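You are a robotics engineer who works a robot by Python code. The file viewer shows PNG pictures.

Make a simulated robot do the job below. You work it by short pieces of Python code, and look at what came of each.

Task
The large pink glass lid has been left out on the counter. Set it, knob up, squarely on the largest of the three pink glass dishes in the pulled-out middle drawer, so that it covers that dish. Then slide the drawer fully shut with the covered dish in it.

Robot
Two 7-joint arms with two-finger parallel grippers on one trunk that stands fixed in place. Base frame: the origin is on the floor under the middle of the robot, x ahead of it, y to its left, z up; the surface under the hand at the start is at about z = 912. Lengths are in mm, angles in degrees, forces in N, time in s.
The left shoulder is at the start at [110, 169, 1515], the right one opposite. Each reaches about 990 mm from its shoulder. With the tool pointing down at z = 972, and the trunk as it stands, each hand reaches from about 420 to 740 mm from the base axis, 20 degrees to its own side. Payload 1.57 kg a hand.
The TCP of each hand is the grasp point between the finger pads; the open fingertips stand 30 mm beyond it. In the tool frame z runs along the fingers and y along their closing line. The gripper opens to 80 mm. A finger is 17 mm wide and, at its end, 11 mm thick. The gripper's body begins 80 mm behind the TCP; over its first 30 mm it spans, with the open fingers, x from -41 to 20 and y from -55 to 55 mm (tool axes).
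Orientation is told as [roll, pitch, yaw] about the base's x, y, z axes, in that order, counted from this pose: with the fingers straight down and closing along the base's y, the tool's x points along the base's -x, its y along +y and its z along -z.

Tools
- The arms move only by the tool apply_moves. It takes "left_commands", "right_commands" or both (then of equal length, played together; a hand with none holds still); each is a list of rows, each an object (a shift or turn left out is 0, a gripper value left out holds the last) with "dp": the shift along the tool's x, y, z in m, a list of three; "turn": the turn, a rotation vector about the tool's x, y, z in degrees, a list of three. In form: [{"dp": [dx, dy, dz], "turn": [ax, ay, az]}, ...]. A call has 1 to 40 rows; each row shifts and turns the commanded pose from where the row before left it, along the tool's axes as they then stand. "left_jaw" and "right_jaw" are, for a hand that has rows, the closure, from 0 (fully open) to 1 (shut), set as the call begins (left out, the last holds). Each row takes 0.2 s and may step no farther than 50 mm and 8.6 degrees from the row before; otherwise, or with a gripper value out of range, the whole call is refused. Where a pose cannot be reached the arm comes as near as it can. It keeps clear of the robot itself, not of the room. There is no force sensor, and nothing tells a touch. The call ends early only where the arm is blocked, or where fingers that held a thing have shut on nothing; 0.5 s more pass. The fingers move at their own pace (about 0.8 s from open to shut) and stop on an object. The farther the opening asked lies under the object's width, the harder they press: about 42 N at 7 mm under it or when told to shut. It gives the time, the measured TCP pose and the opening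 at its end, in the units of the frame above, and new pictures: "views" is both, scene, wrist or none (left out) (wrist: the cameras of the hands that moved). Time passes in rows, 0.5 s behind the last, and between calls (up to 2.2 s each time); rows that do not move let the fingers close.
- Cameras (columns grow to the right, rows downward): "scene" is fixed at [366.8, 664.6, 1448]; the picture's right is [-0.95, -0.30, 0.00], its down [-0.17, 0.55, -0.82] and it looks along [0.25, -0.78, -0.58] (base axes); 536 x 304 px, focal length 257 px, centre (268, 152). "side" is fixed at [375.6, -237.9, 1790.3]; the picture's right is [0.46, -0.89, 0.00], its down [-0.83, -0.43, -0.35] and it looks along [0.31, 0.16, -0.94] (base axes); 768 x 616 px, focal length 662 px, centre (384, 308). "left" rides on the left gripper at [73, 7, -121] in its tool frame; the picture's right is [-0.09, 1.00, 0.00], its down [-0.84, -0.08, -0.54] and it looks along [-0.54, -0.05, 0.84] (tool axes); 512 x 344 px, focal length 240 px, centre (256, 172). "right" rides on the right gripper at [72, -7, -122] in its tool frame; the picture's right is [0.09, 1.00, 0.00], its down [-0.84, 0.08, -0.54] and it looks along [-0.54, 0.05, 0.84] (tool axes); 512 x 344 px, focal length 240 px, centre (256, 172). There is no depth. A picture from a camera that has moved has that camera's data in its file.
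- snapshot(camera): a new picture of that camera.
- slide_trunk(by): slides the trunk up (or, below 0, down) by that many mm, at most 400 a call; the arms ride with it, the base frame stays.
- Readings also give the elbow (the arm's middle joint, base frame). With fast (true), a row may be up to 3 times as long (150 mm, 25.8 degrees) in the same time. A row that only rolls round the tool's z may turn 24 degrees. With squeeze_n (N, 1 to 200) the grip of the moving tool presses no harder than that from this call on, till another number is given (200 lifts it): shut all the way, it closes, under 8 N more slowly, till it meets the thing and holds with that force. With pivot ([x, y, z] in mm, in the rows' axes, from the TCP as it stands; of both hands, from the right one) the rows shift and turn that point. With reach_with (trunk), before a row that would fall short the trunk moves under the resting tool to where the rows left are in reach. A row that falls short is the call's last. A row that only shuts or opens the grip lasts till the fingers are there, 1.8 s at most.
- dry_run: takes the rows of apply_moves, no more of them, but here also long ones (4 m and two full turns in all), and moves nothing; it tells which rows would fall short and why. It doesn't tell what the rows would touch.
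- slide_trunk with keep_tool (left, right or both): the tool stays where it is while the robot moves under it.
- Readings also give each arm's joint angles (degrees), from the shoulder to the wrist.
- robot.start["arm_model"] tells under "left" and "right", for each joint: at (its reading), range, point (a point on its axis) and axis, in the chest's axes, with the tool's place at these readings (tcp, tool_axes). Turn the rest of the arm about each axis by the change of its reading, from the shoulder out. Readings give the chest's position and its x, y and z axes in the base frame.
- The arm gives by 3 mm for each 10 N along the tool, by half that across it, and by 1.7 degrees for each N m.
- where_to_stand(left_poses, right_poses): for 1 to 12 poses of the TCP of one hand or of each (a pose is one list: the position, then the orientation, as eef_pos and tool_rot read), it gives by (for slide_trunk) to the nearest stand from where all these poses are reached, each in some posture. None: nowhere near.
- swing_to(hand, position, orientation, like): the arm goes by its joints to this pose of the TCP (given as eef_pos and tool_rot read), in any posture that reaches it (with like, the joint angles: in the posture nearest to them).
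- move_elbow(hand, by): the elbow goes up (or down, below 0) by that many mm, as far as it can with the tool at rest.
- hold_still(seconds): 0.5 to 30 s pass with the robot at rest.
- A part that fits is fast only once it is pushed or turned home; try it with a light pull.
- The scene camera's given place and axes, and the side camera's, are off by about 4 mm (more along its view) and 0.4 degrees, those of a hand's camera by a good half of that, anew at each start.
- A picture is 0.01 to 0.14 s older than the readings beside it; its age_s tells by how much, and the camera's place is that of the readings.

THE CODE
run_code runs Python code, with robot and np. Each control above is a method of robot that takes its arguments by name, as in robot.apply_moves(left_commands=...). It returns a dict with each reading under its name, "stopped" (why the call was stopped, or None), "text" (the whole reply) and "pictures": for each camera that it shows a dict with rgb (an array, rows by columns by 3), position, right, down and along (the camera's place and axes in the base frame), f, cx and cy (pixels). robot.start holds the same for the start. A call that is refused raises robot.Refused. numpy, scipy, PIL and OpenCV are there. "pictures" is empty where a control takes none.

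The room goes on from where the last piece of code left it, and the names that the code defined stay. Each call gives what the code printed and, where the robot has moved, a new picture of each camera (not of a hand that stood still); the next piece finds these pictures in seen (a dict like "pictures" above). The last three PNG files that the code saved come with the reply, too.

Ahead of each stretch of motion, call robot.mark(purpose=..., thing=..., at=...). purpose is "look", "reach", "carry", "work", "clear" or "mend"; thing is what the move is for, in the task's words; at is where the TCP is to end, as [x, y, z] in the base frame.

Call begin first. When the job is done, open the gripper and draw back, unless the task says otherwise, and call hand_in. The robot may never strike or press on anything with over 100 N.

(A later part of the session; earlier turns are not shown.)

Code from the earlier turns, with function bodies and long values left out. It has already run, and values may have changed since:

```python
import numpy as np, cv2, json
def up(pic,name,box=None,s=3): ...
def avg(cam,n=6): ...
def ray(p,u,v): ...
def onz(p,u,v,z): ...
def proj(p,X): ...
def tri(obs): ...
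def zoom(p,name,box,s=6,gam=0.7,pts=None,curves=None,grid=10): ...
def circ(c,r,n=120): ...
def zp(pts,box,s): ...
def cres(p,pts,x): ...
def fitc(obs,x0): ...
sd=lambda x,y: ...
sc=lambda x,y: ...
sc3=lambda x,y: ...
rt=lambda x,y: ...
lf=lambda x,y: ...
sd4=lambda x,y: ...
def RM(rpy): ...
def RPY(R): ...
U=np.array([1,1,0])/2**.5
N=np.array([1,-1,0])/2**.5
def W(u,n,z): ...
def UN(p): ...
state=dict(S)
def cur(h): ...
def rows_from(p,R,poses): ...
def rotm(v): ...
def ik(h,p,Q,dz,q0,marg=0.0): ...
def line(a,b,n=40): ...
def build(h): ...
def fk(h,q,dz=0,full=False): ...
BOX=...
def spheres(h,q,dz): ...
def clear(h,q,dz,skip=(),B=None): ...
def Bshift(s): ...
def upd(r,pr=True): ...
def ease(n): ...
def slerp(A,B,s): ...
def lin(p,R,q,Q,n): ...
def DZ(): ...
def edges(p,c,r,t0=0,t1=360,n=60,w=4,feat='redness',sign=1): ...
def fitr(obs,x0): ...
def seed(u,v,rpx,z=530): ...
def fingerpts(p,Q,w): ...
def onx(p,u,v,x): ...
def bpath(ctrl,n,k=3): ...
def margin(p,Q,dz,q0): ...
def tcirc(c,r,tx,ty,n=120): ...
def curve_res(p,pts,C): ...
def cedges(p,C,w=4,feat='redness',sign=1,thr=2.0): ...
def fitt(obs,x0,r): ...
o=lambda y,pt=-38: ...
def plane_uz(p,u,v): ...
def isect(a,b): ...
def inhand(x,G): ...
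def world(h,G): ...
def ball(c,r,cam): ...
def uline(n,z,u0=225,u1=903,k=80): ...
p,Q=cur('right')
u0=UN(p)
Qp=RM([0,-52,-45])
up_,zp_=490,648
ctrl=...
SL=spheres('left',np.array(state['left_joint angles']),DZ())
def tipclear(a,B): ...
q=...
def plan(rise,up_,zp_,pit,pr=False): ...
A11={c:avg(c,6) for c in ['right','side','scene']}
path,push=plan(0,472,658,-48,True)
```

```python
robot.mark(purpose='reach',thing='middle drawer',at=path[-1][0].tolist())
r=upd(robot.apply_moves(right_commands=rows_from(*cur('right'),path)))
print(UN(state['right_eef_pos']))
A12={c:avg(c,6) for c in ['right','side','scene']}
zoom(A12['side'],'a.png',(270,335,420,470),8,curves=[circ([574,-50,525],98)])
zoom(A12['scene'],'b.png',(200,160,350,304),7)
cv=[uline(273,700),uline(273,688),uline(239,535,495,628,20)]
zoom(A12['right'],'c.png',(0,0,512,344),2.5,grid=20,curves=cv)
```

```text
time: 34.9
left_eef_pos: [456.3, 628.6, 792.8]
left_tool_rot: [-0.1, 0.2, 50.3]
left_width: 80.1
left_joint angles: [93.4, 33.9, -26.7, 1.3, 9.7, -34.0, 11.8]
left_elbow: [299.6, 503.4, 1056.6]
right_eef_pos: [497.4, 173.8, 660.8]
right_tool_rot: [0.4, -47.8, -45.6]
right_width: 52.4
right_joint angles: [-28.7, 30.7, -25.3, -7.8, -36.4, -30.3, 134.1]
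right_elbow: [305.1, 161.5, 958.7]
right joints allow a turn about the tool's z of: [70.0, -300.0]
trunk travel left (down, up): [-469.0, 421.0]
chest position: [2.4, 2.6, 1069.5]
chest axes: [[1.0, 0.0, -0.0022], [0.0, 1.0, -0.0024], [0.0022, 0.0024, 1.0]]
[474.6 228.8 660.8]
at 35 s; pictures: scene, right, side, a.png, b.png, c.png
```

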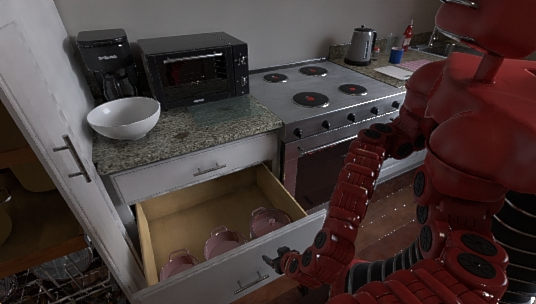

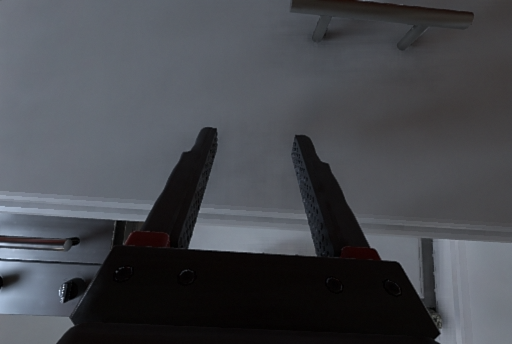

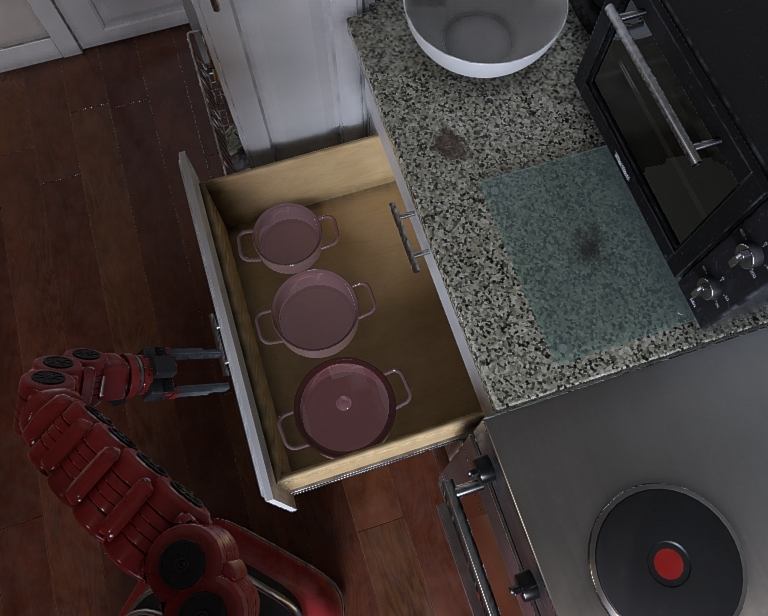

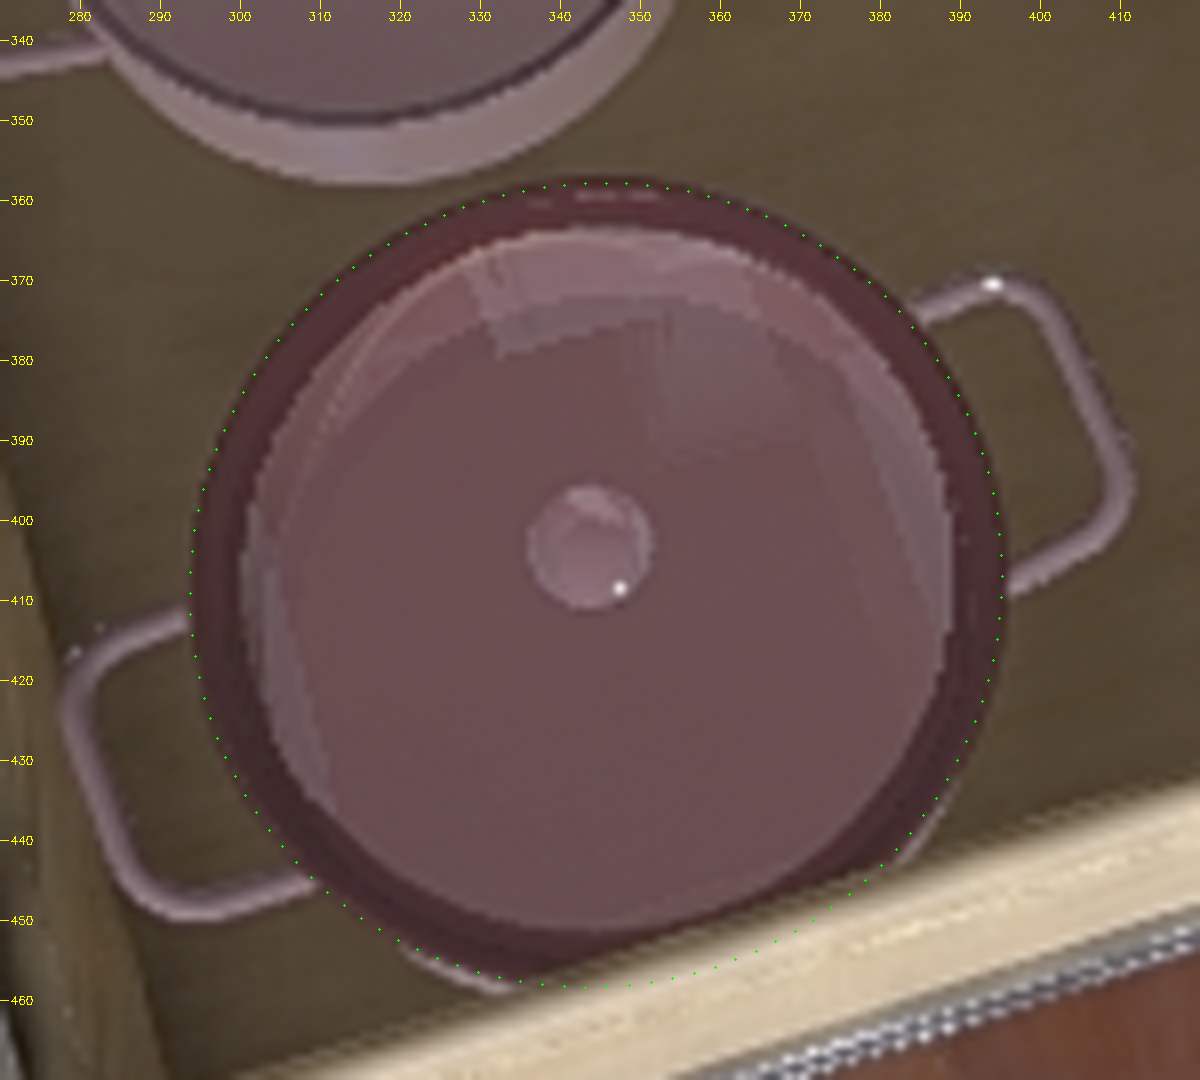

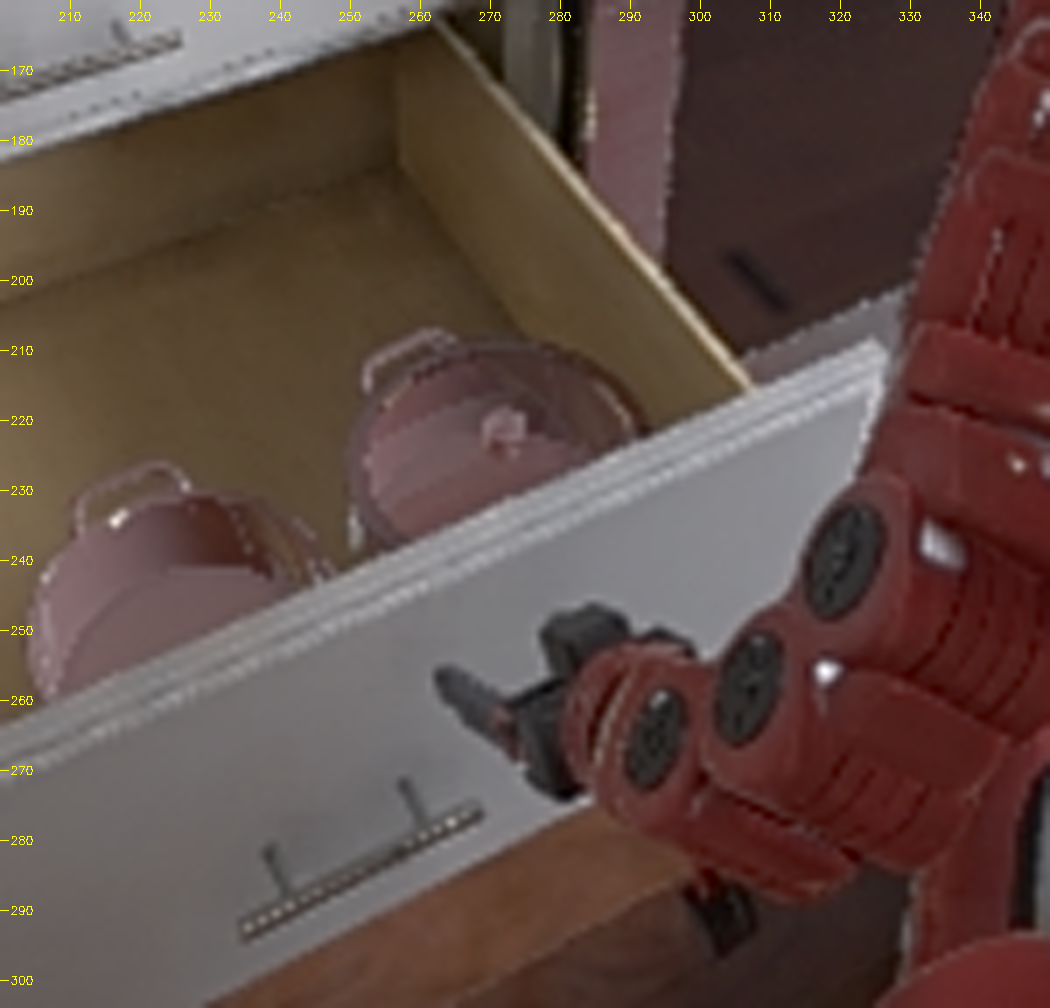

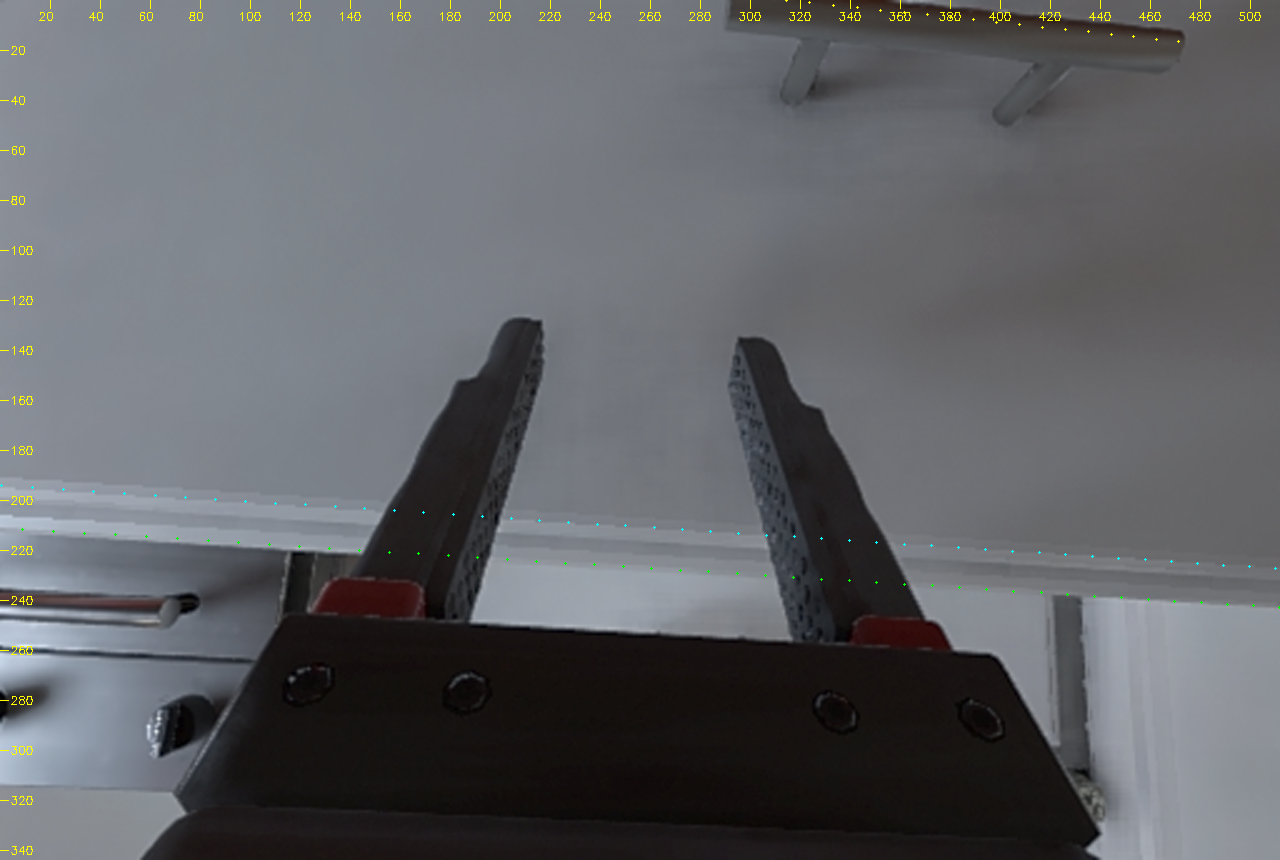

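```python
p,Q=cur('right');Qp=RM([0,-48,-45])
t3=W(473,602,659)
robot.mark(purpose='work',thing='middle drawer',at=W(473,626,659).tolist())
r=upd(robot.apply_moves(right_commands=rows_from(p,Q,lin(p,Q,t3,Qp,30))))
print(UN(state['right_eef_pos']))
A13={c:avg(c,6) for c in ['right','side','scene']}
nf=UN(state['right_eef_pos'])[1]+28
cv=[uline(nf,700),uline(652,705),uline(nf-34,537,495,628,20),uline(618,783,495,628,20)]
zoom(A13['side'],'a.png',(340,160,520,460),4,grid=20,curves=cv)
zoom(A13['scene'],'b.png',(90,110,330,280),5,grid=20)
zoom(A13['right'],'c.png',(0,0,512,344),2.5,grid=20,curves=cv)
```

```text
time: 41.3
left_eef_pos: [456.1, 628.7, 792.9]
left_tool_rot: [-0.1, 0.2, 50.4]
left_width: 80.1
left_joint angles: [93.4, 33.9, -26.7, 1.3, 9.7, -34.0, 11.7]
left_elbow: [299.6, 503.4, 1056.6]
right_eef_pos: [759.9, -91.9, 659.5]
right_tool_rot: [-0.3, -48.0, -44.8]
right_width: 52.5
right_joint angles: [-0.8, 30.4, -16.6, -8.6, -56.1, -20.2, 110.1]
right_elbow: [486.3, -27.4, 946.3]
right joints allow a turn about the tool's z of: [100.0, -280.0]
trunk travel left (down, up): [-469.0, 421.0]
chest position: [2.4, 2.0, 1068.7]
chest axes: [[1.0, 0.0, -0.0025], [0.0, 1.0, -0.0018], [0.0025, 0.0018, 1.0]]
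[472.3 602.3 659.5]
at 41 s; pictures: scene, right, side, a.png, b.png, c.png
```

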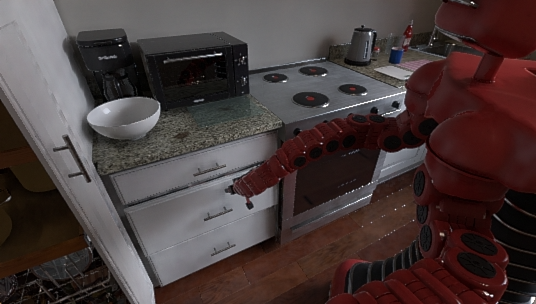

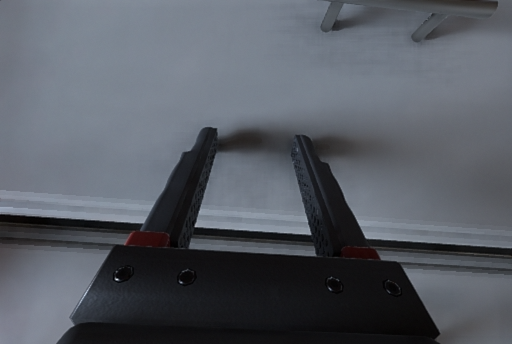

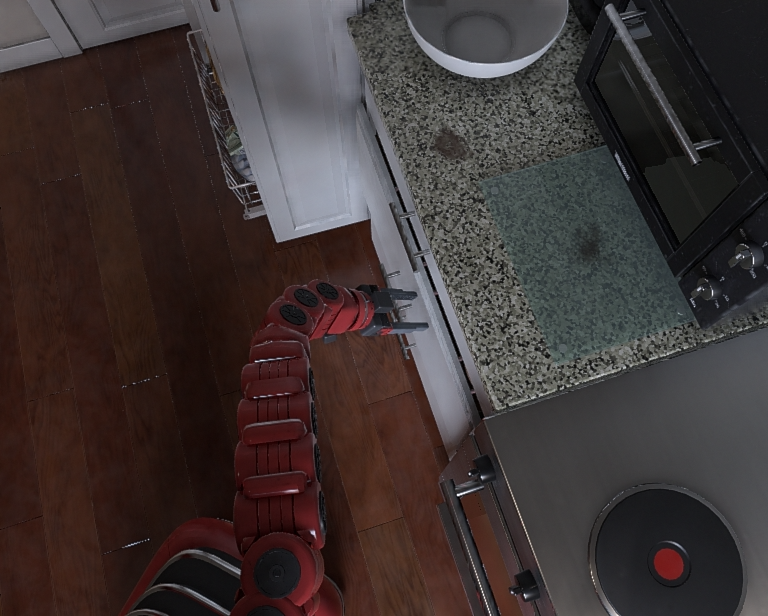

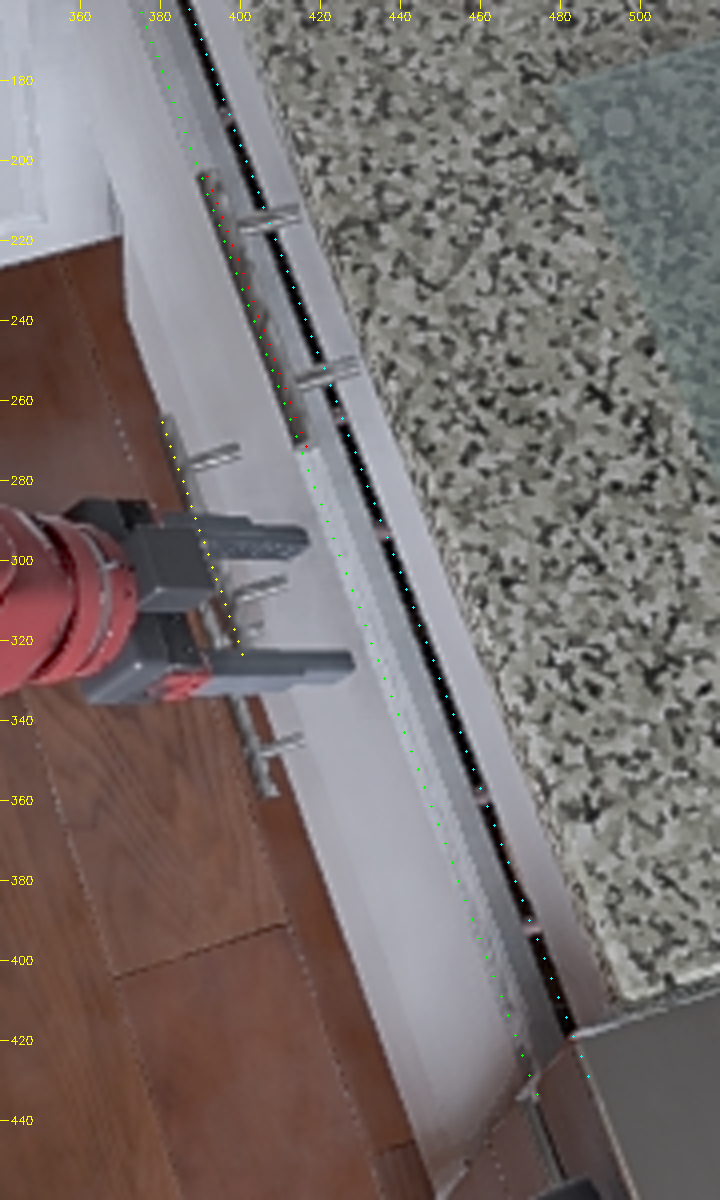

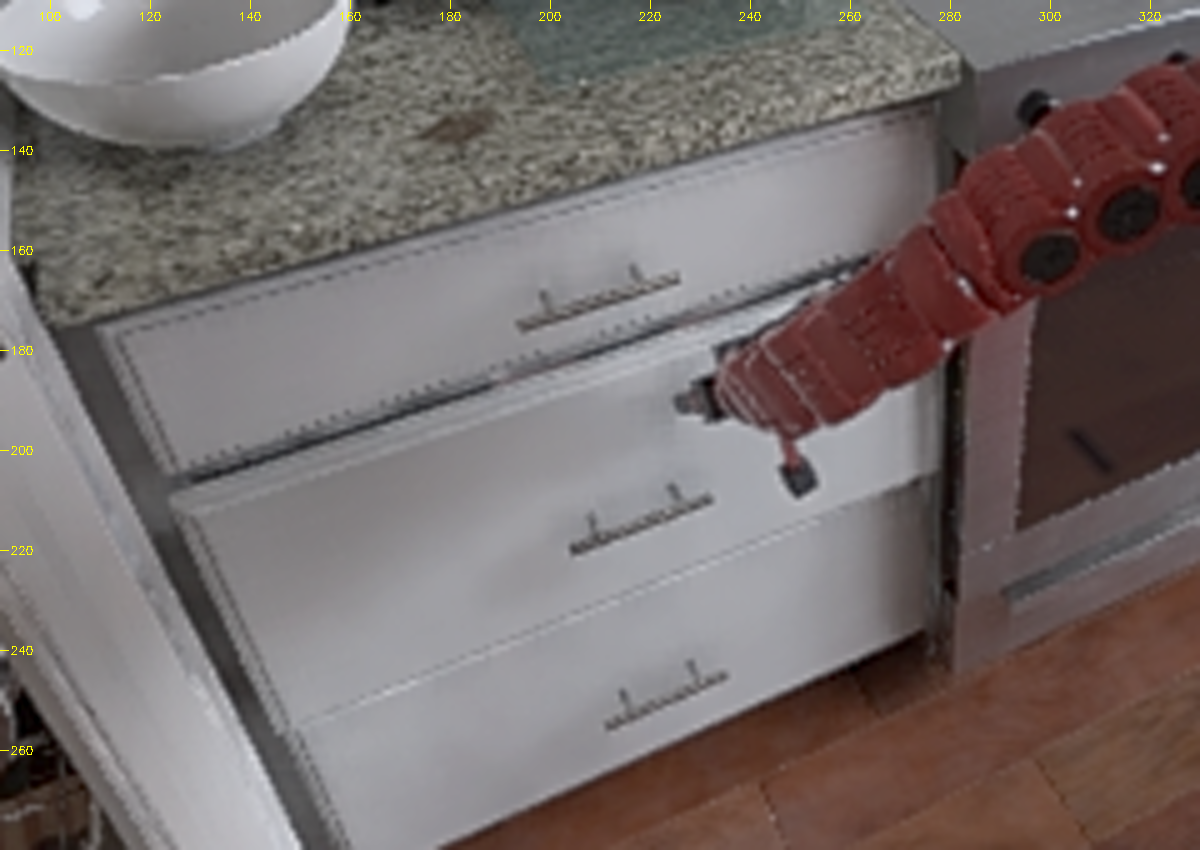

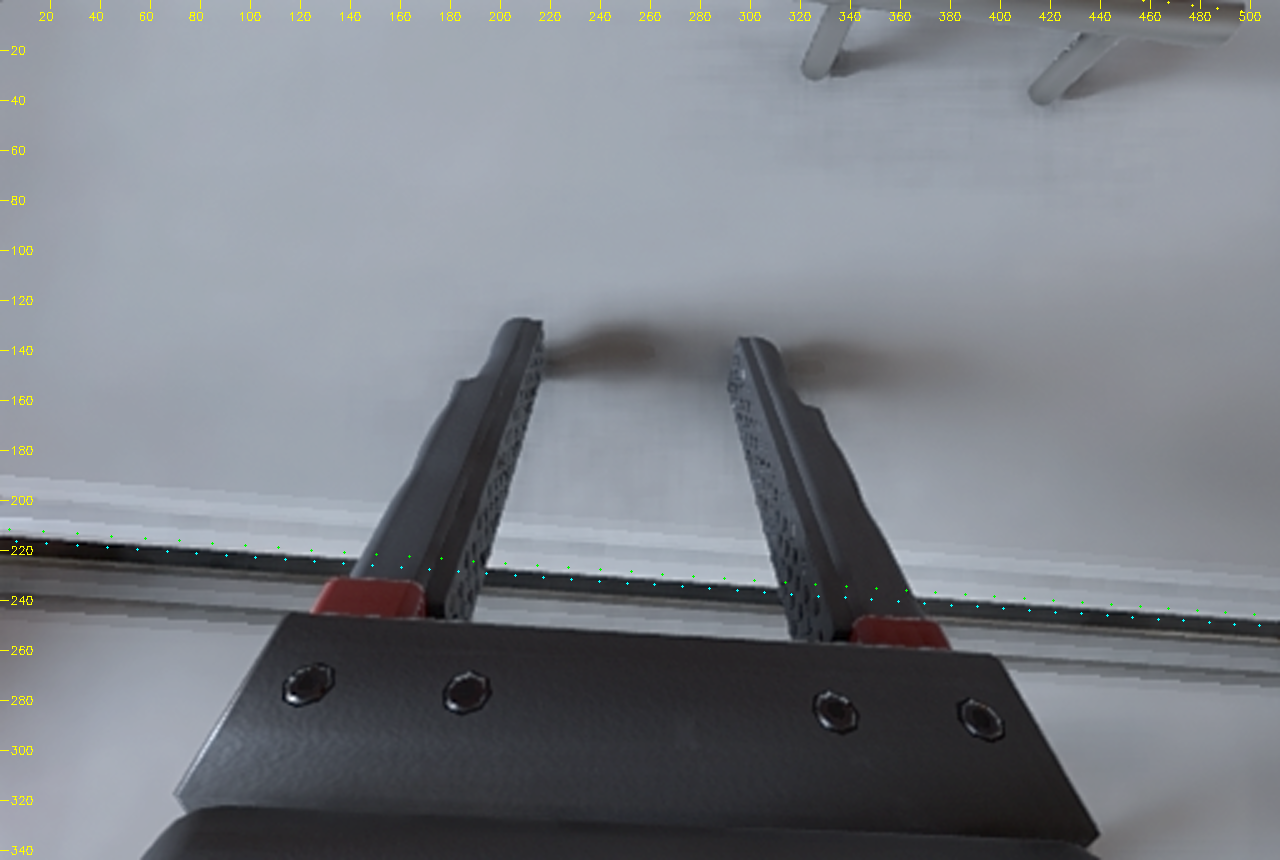

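```python
def onu(p,uu,vv,u):
    o_,d=ray(p,uu,vv);return UN(o_+d*(u-o_@U)/(d@U))
for u in (521,524):
    for nm,a in [('top',(356,366)),('mid',(285,585)),('bot',(303,741))]: print(nm,onu(A13['side'],340+a[0]/4,160+a[1]/4,u))
print(UN(tri([(A13['side'],340+285/4,160+585/4),(A13['right'],815/2.5,70/2.5)])[0]))
print(robot.dry_run(right_commands=rows_from(*cur('right'),[(W(472,632,659),Qp)]))['text'])
```

```text
top [521.  648.1 789.2]
mid [521.  626.9 544.6]
bot [521.  650.2 253.6]
top [524.  649.6 782.1]
mid [524.  628.2 535.8]
bot [524.  651.7 242.7]
[520.8 627.2 542.5]
every row is in reach
at 41 s; pictures: scene, side
```

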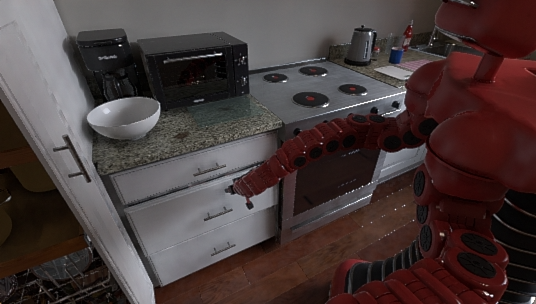

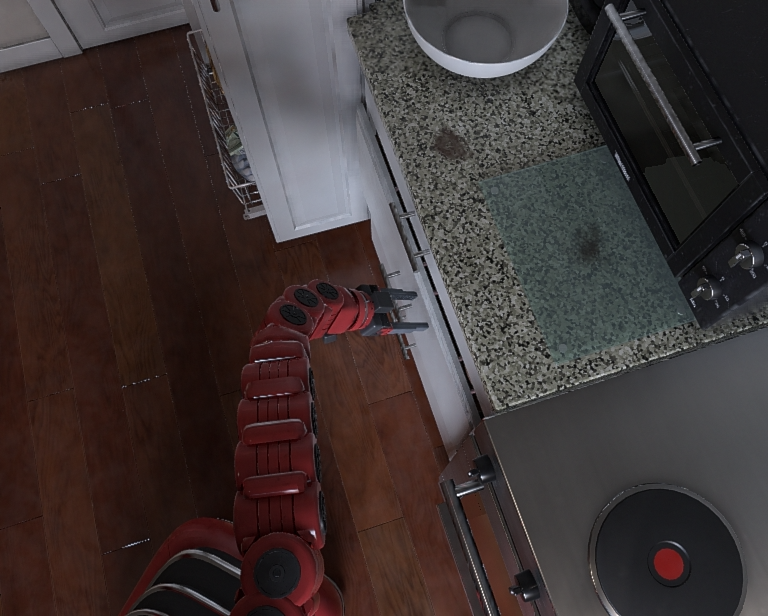

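```python
p,Q=cur('right');t4=p+26.5*N
robot.mark(purpose='work',thing='middle drawer',at=t4.tolist())
r=upd(robot.apply_moves(right_commands=rows_from(p,Q,lin(p,Q,t4,Q,7))))
print(UN(t4),UN(state['right_eef_pos']))
A14={c:avg(c,6) for c in ['right','side','scene']}
zoom(A14['side'],'a.png',(340,160,520,460),4,grid=20)
zoom(A14['scene'],'b.png',(90,110,330,280),5,grid=20)
```

```text
time: 42.9
left_eef_pos: [455.8, 629.0, 792.4]
left_tool_rot: [-0.1, 0.2, 50.4]
left_width: 80.1
left_joint angles: [93.3, 33.9, -26.7, 1.3, 9.7, -33.9, 11.7]
left_elbow: [299.6, 503.4, 1056.6]
right_eef_pos: [775.1, -107.4, 658.8]
right_tool_rot: [-0.3, -48.0, -44.7]
right_width: 52.6
right_joint angles: [-1.9, 29.3, -13.9, -7.0, -57.0, -20.1, 104.8]
right_elbow: [492.4, -40.2, 937.1]
right joints allow a turn about the tool's z of: [90.0, -270.0]
trunk travel left (down, up): [-469.0, 421.0]
chest position: [1.6, 1.9, 1069.7]
chest axes: [[1.0, 0.0002, -0.0018], [-0.0002, 1.0, -0.0023], [0.0018, 0.0023, 1.0]]
[472.3 628.8 659.5] [472.1 624.  658.8]
at 43 s; pictures: scene, right, side, a.png, b.png
```

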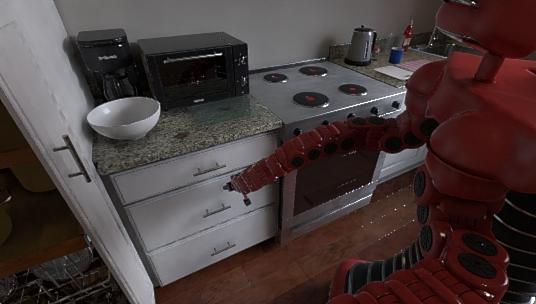

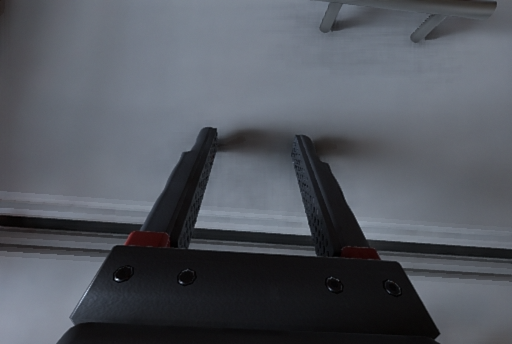

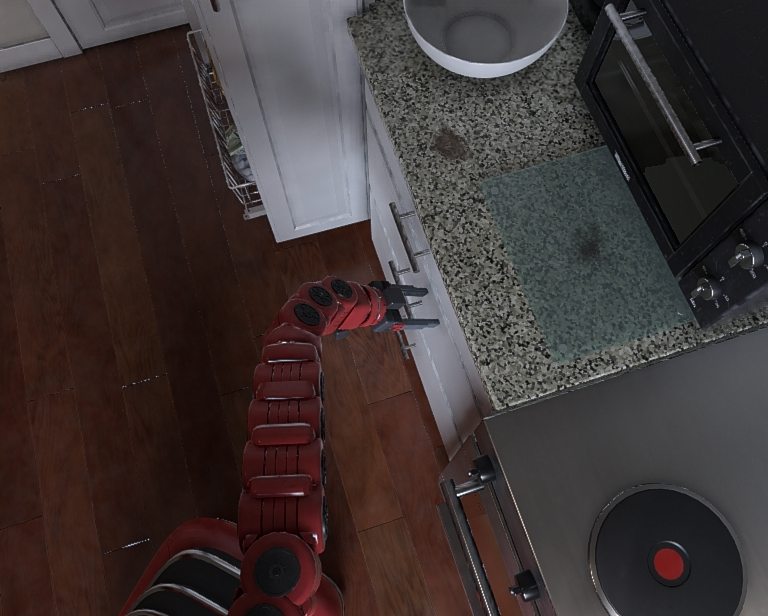

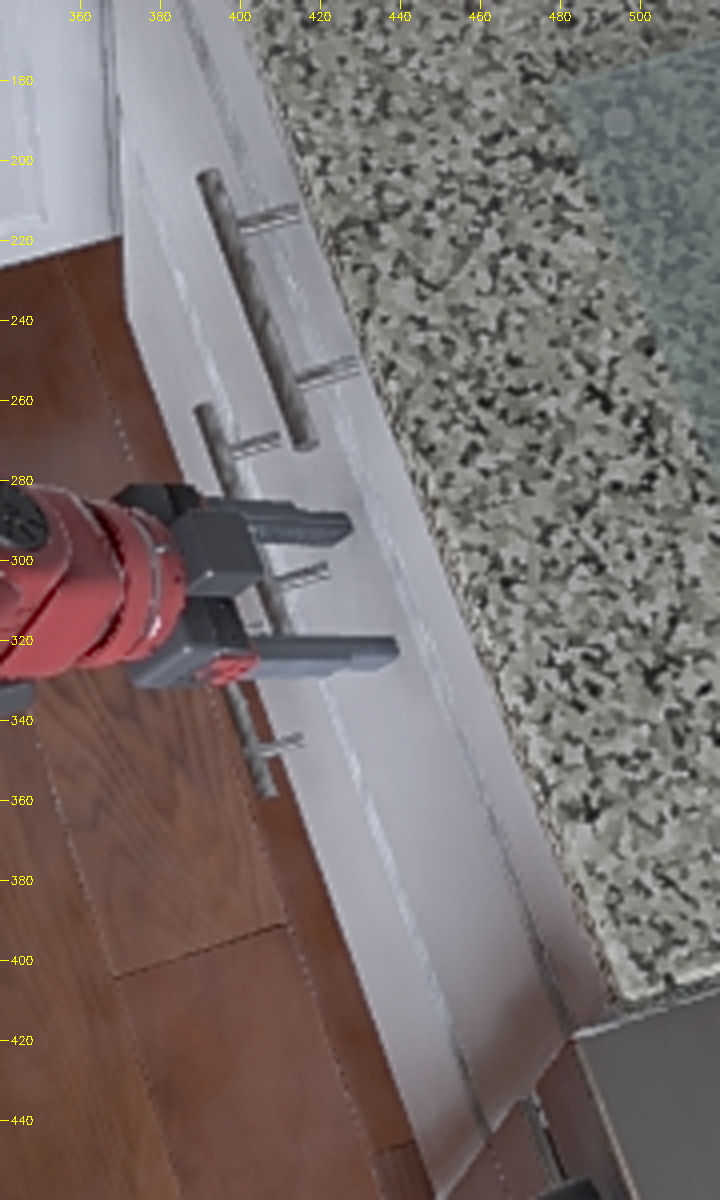

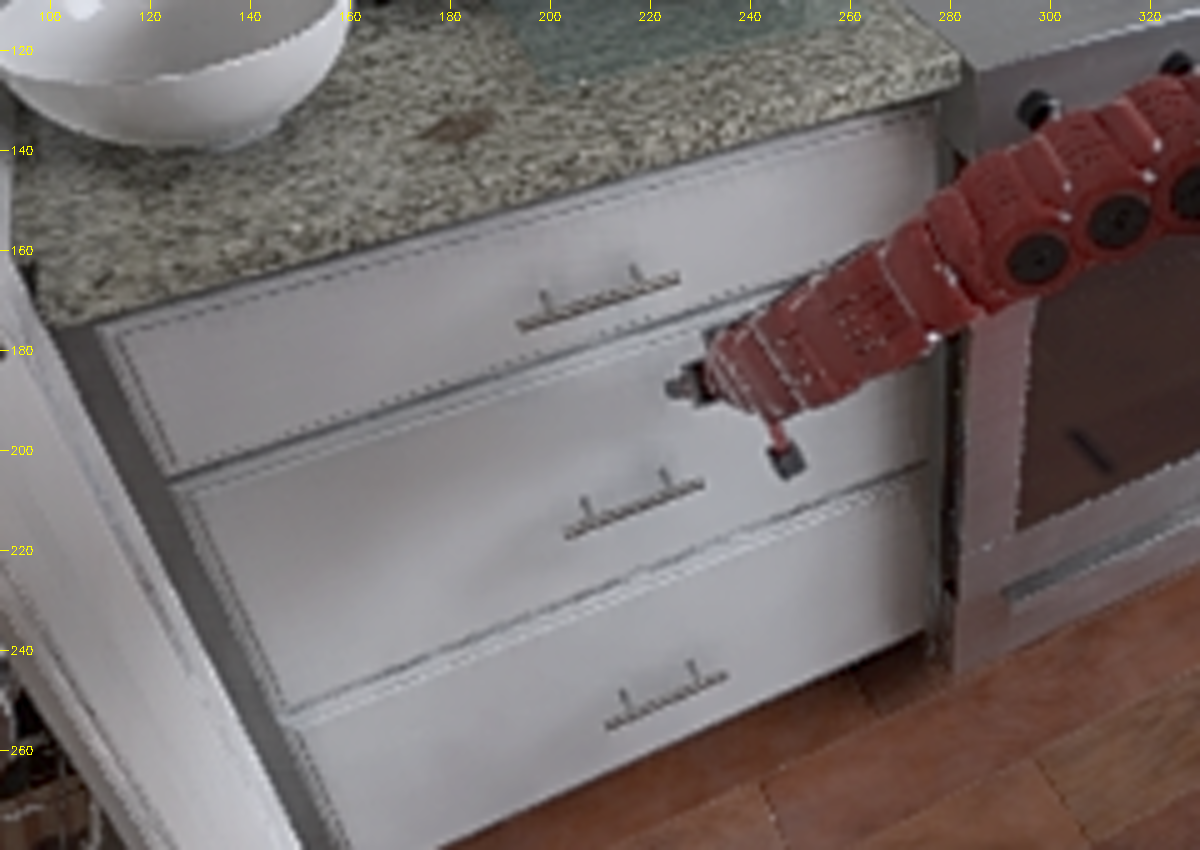

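```python
p,Q=cur('right');t5=W(474,490,680)
robot.mark(purpose='clear',thing='middle drawer',at=t5.tolist())
r=upd(robot.apply_moves(right_commands=rows_from(p,Q,lin(p,Q,t5,Q,8)),right_jaw=0))
A15={c:avg(c,6) for c in ['side','scene']}
a=A14['side']['rgb'][255:280,384:412].mean(2).astype(np.float32);b=A15['side']['rgb'][255:280,384:412].mean(2).astype(np.float32)
print('handle shift px',cv2.findTransformECC(a,b,np.eye(2,3,dtype=np.float32),cv2.MOTION_TRANSLATION)[1][:,2])
print(onu(A15['side'],340+326/4,160+571/4,521))
zoom(A15['side'],'a.png',(340,160,520,460),4,grid=20)
```

```text
time: 45.1
left_eef_pos: [456.9, 629.2, 793.0]
left_tool_rot: [-0.1, 0.2, 50.3]
left_width: 80.1
left_joint angles: [93.2, 33.9, -26.6, 1.3, 9.7, -34.0, 11.7]
left_elbow: [299.6, 503.4, 1056.6]
right_eef_pos: [684.1, -13.1, 678.9]
right_tool_rot: [-0.5, -47.9, -44.7]
right_width: 79.8
right_joint angles: [2.2, 33.4, -28.3, -10.6, -42.2, -22.8, 119.9]
right_elbow: [438.2, 28.1, 981.7]
right joints allow a turn about the tool's z of: [100.0, -300.0]
trunk travel left (down, up): [-469.0, 421.0]
chest position: [3.9, 2.7, 1069.5]
chest axes: [[1.0, 0.0, -0.0027], [0.0, 1.0, -0.0018], [0.0027, 0.0018, 1.0]]
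handle shift px [-0.1 -0. ]
[521.  648.5 547.1]
at 45 s; pictures: scene, right, side, a.png
```

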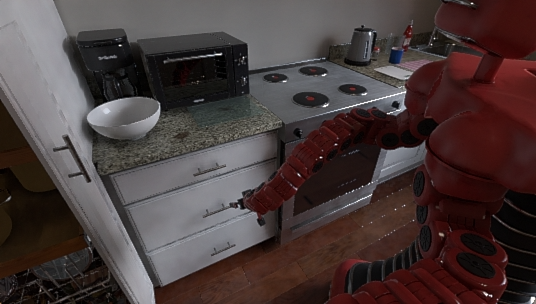

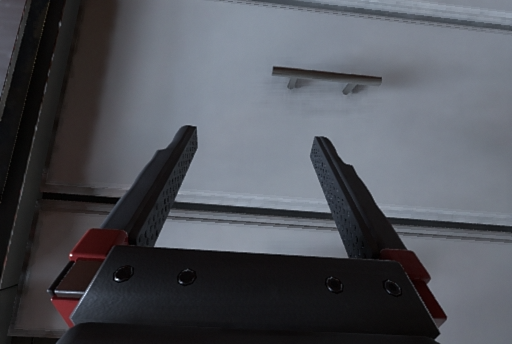

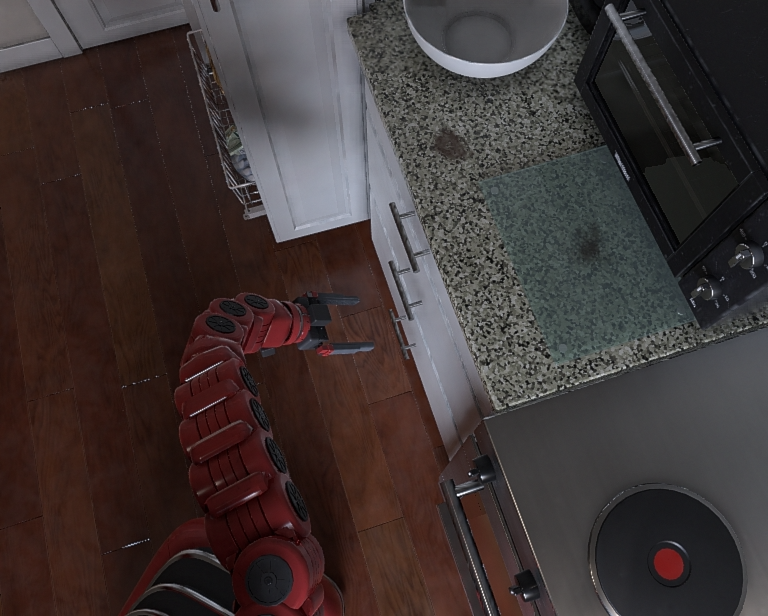

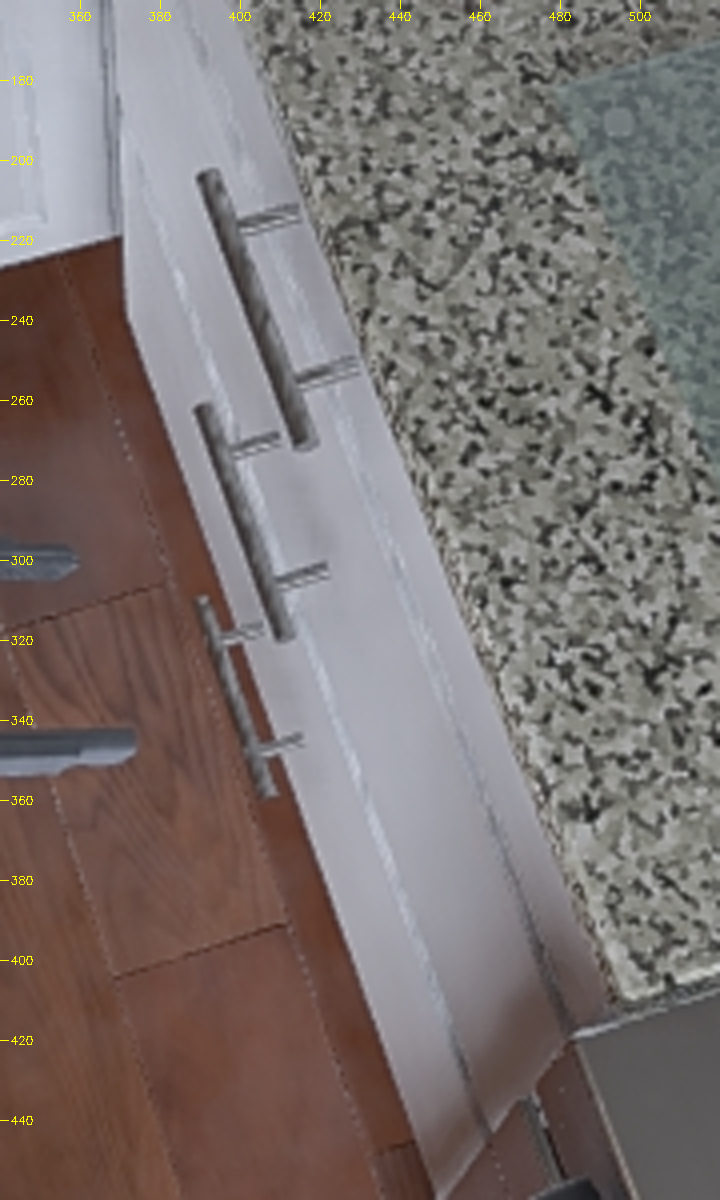

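Request:
hand_in()

```text
Handed in.
```

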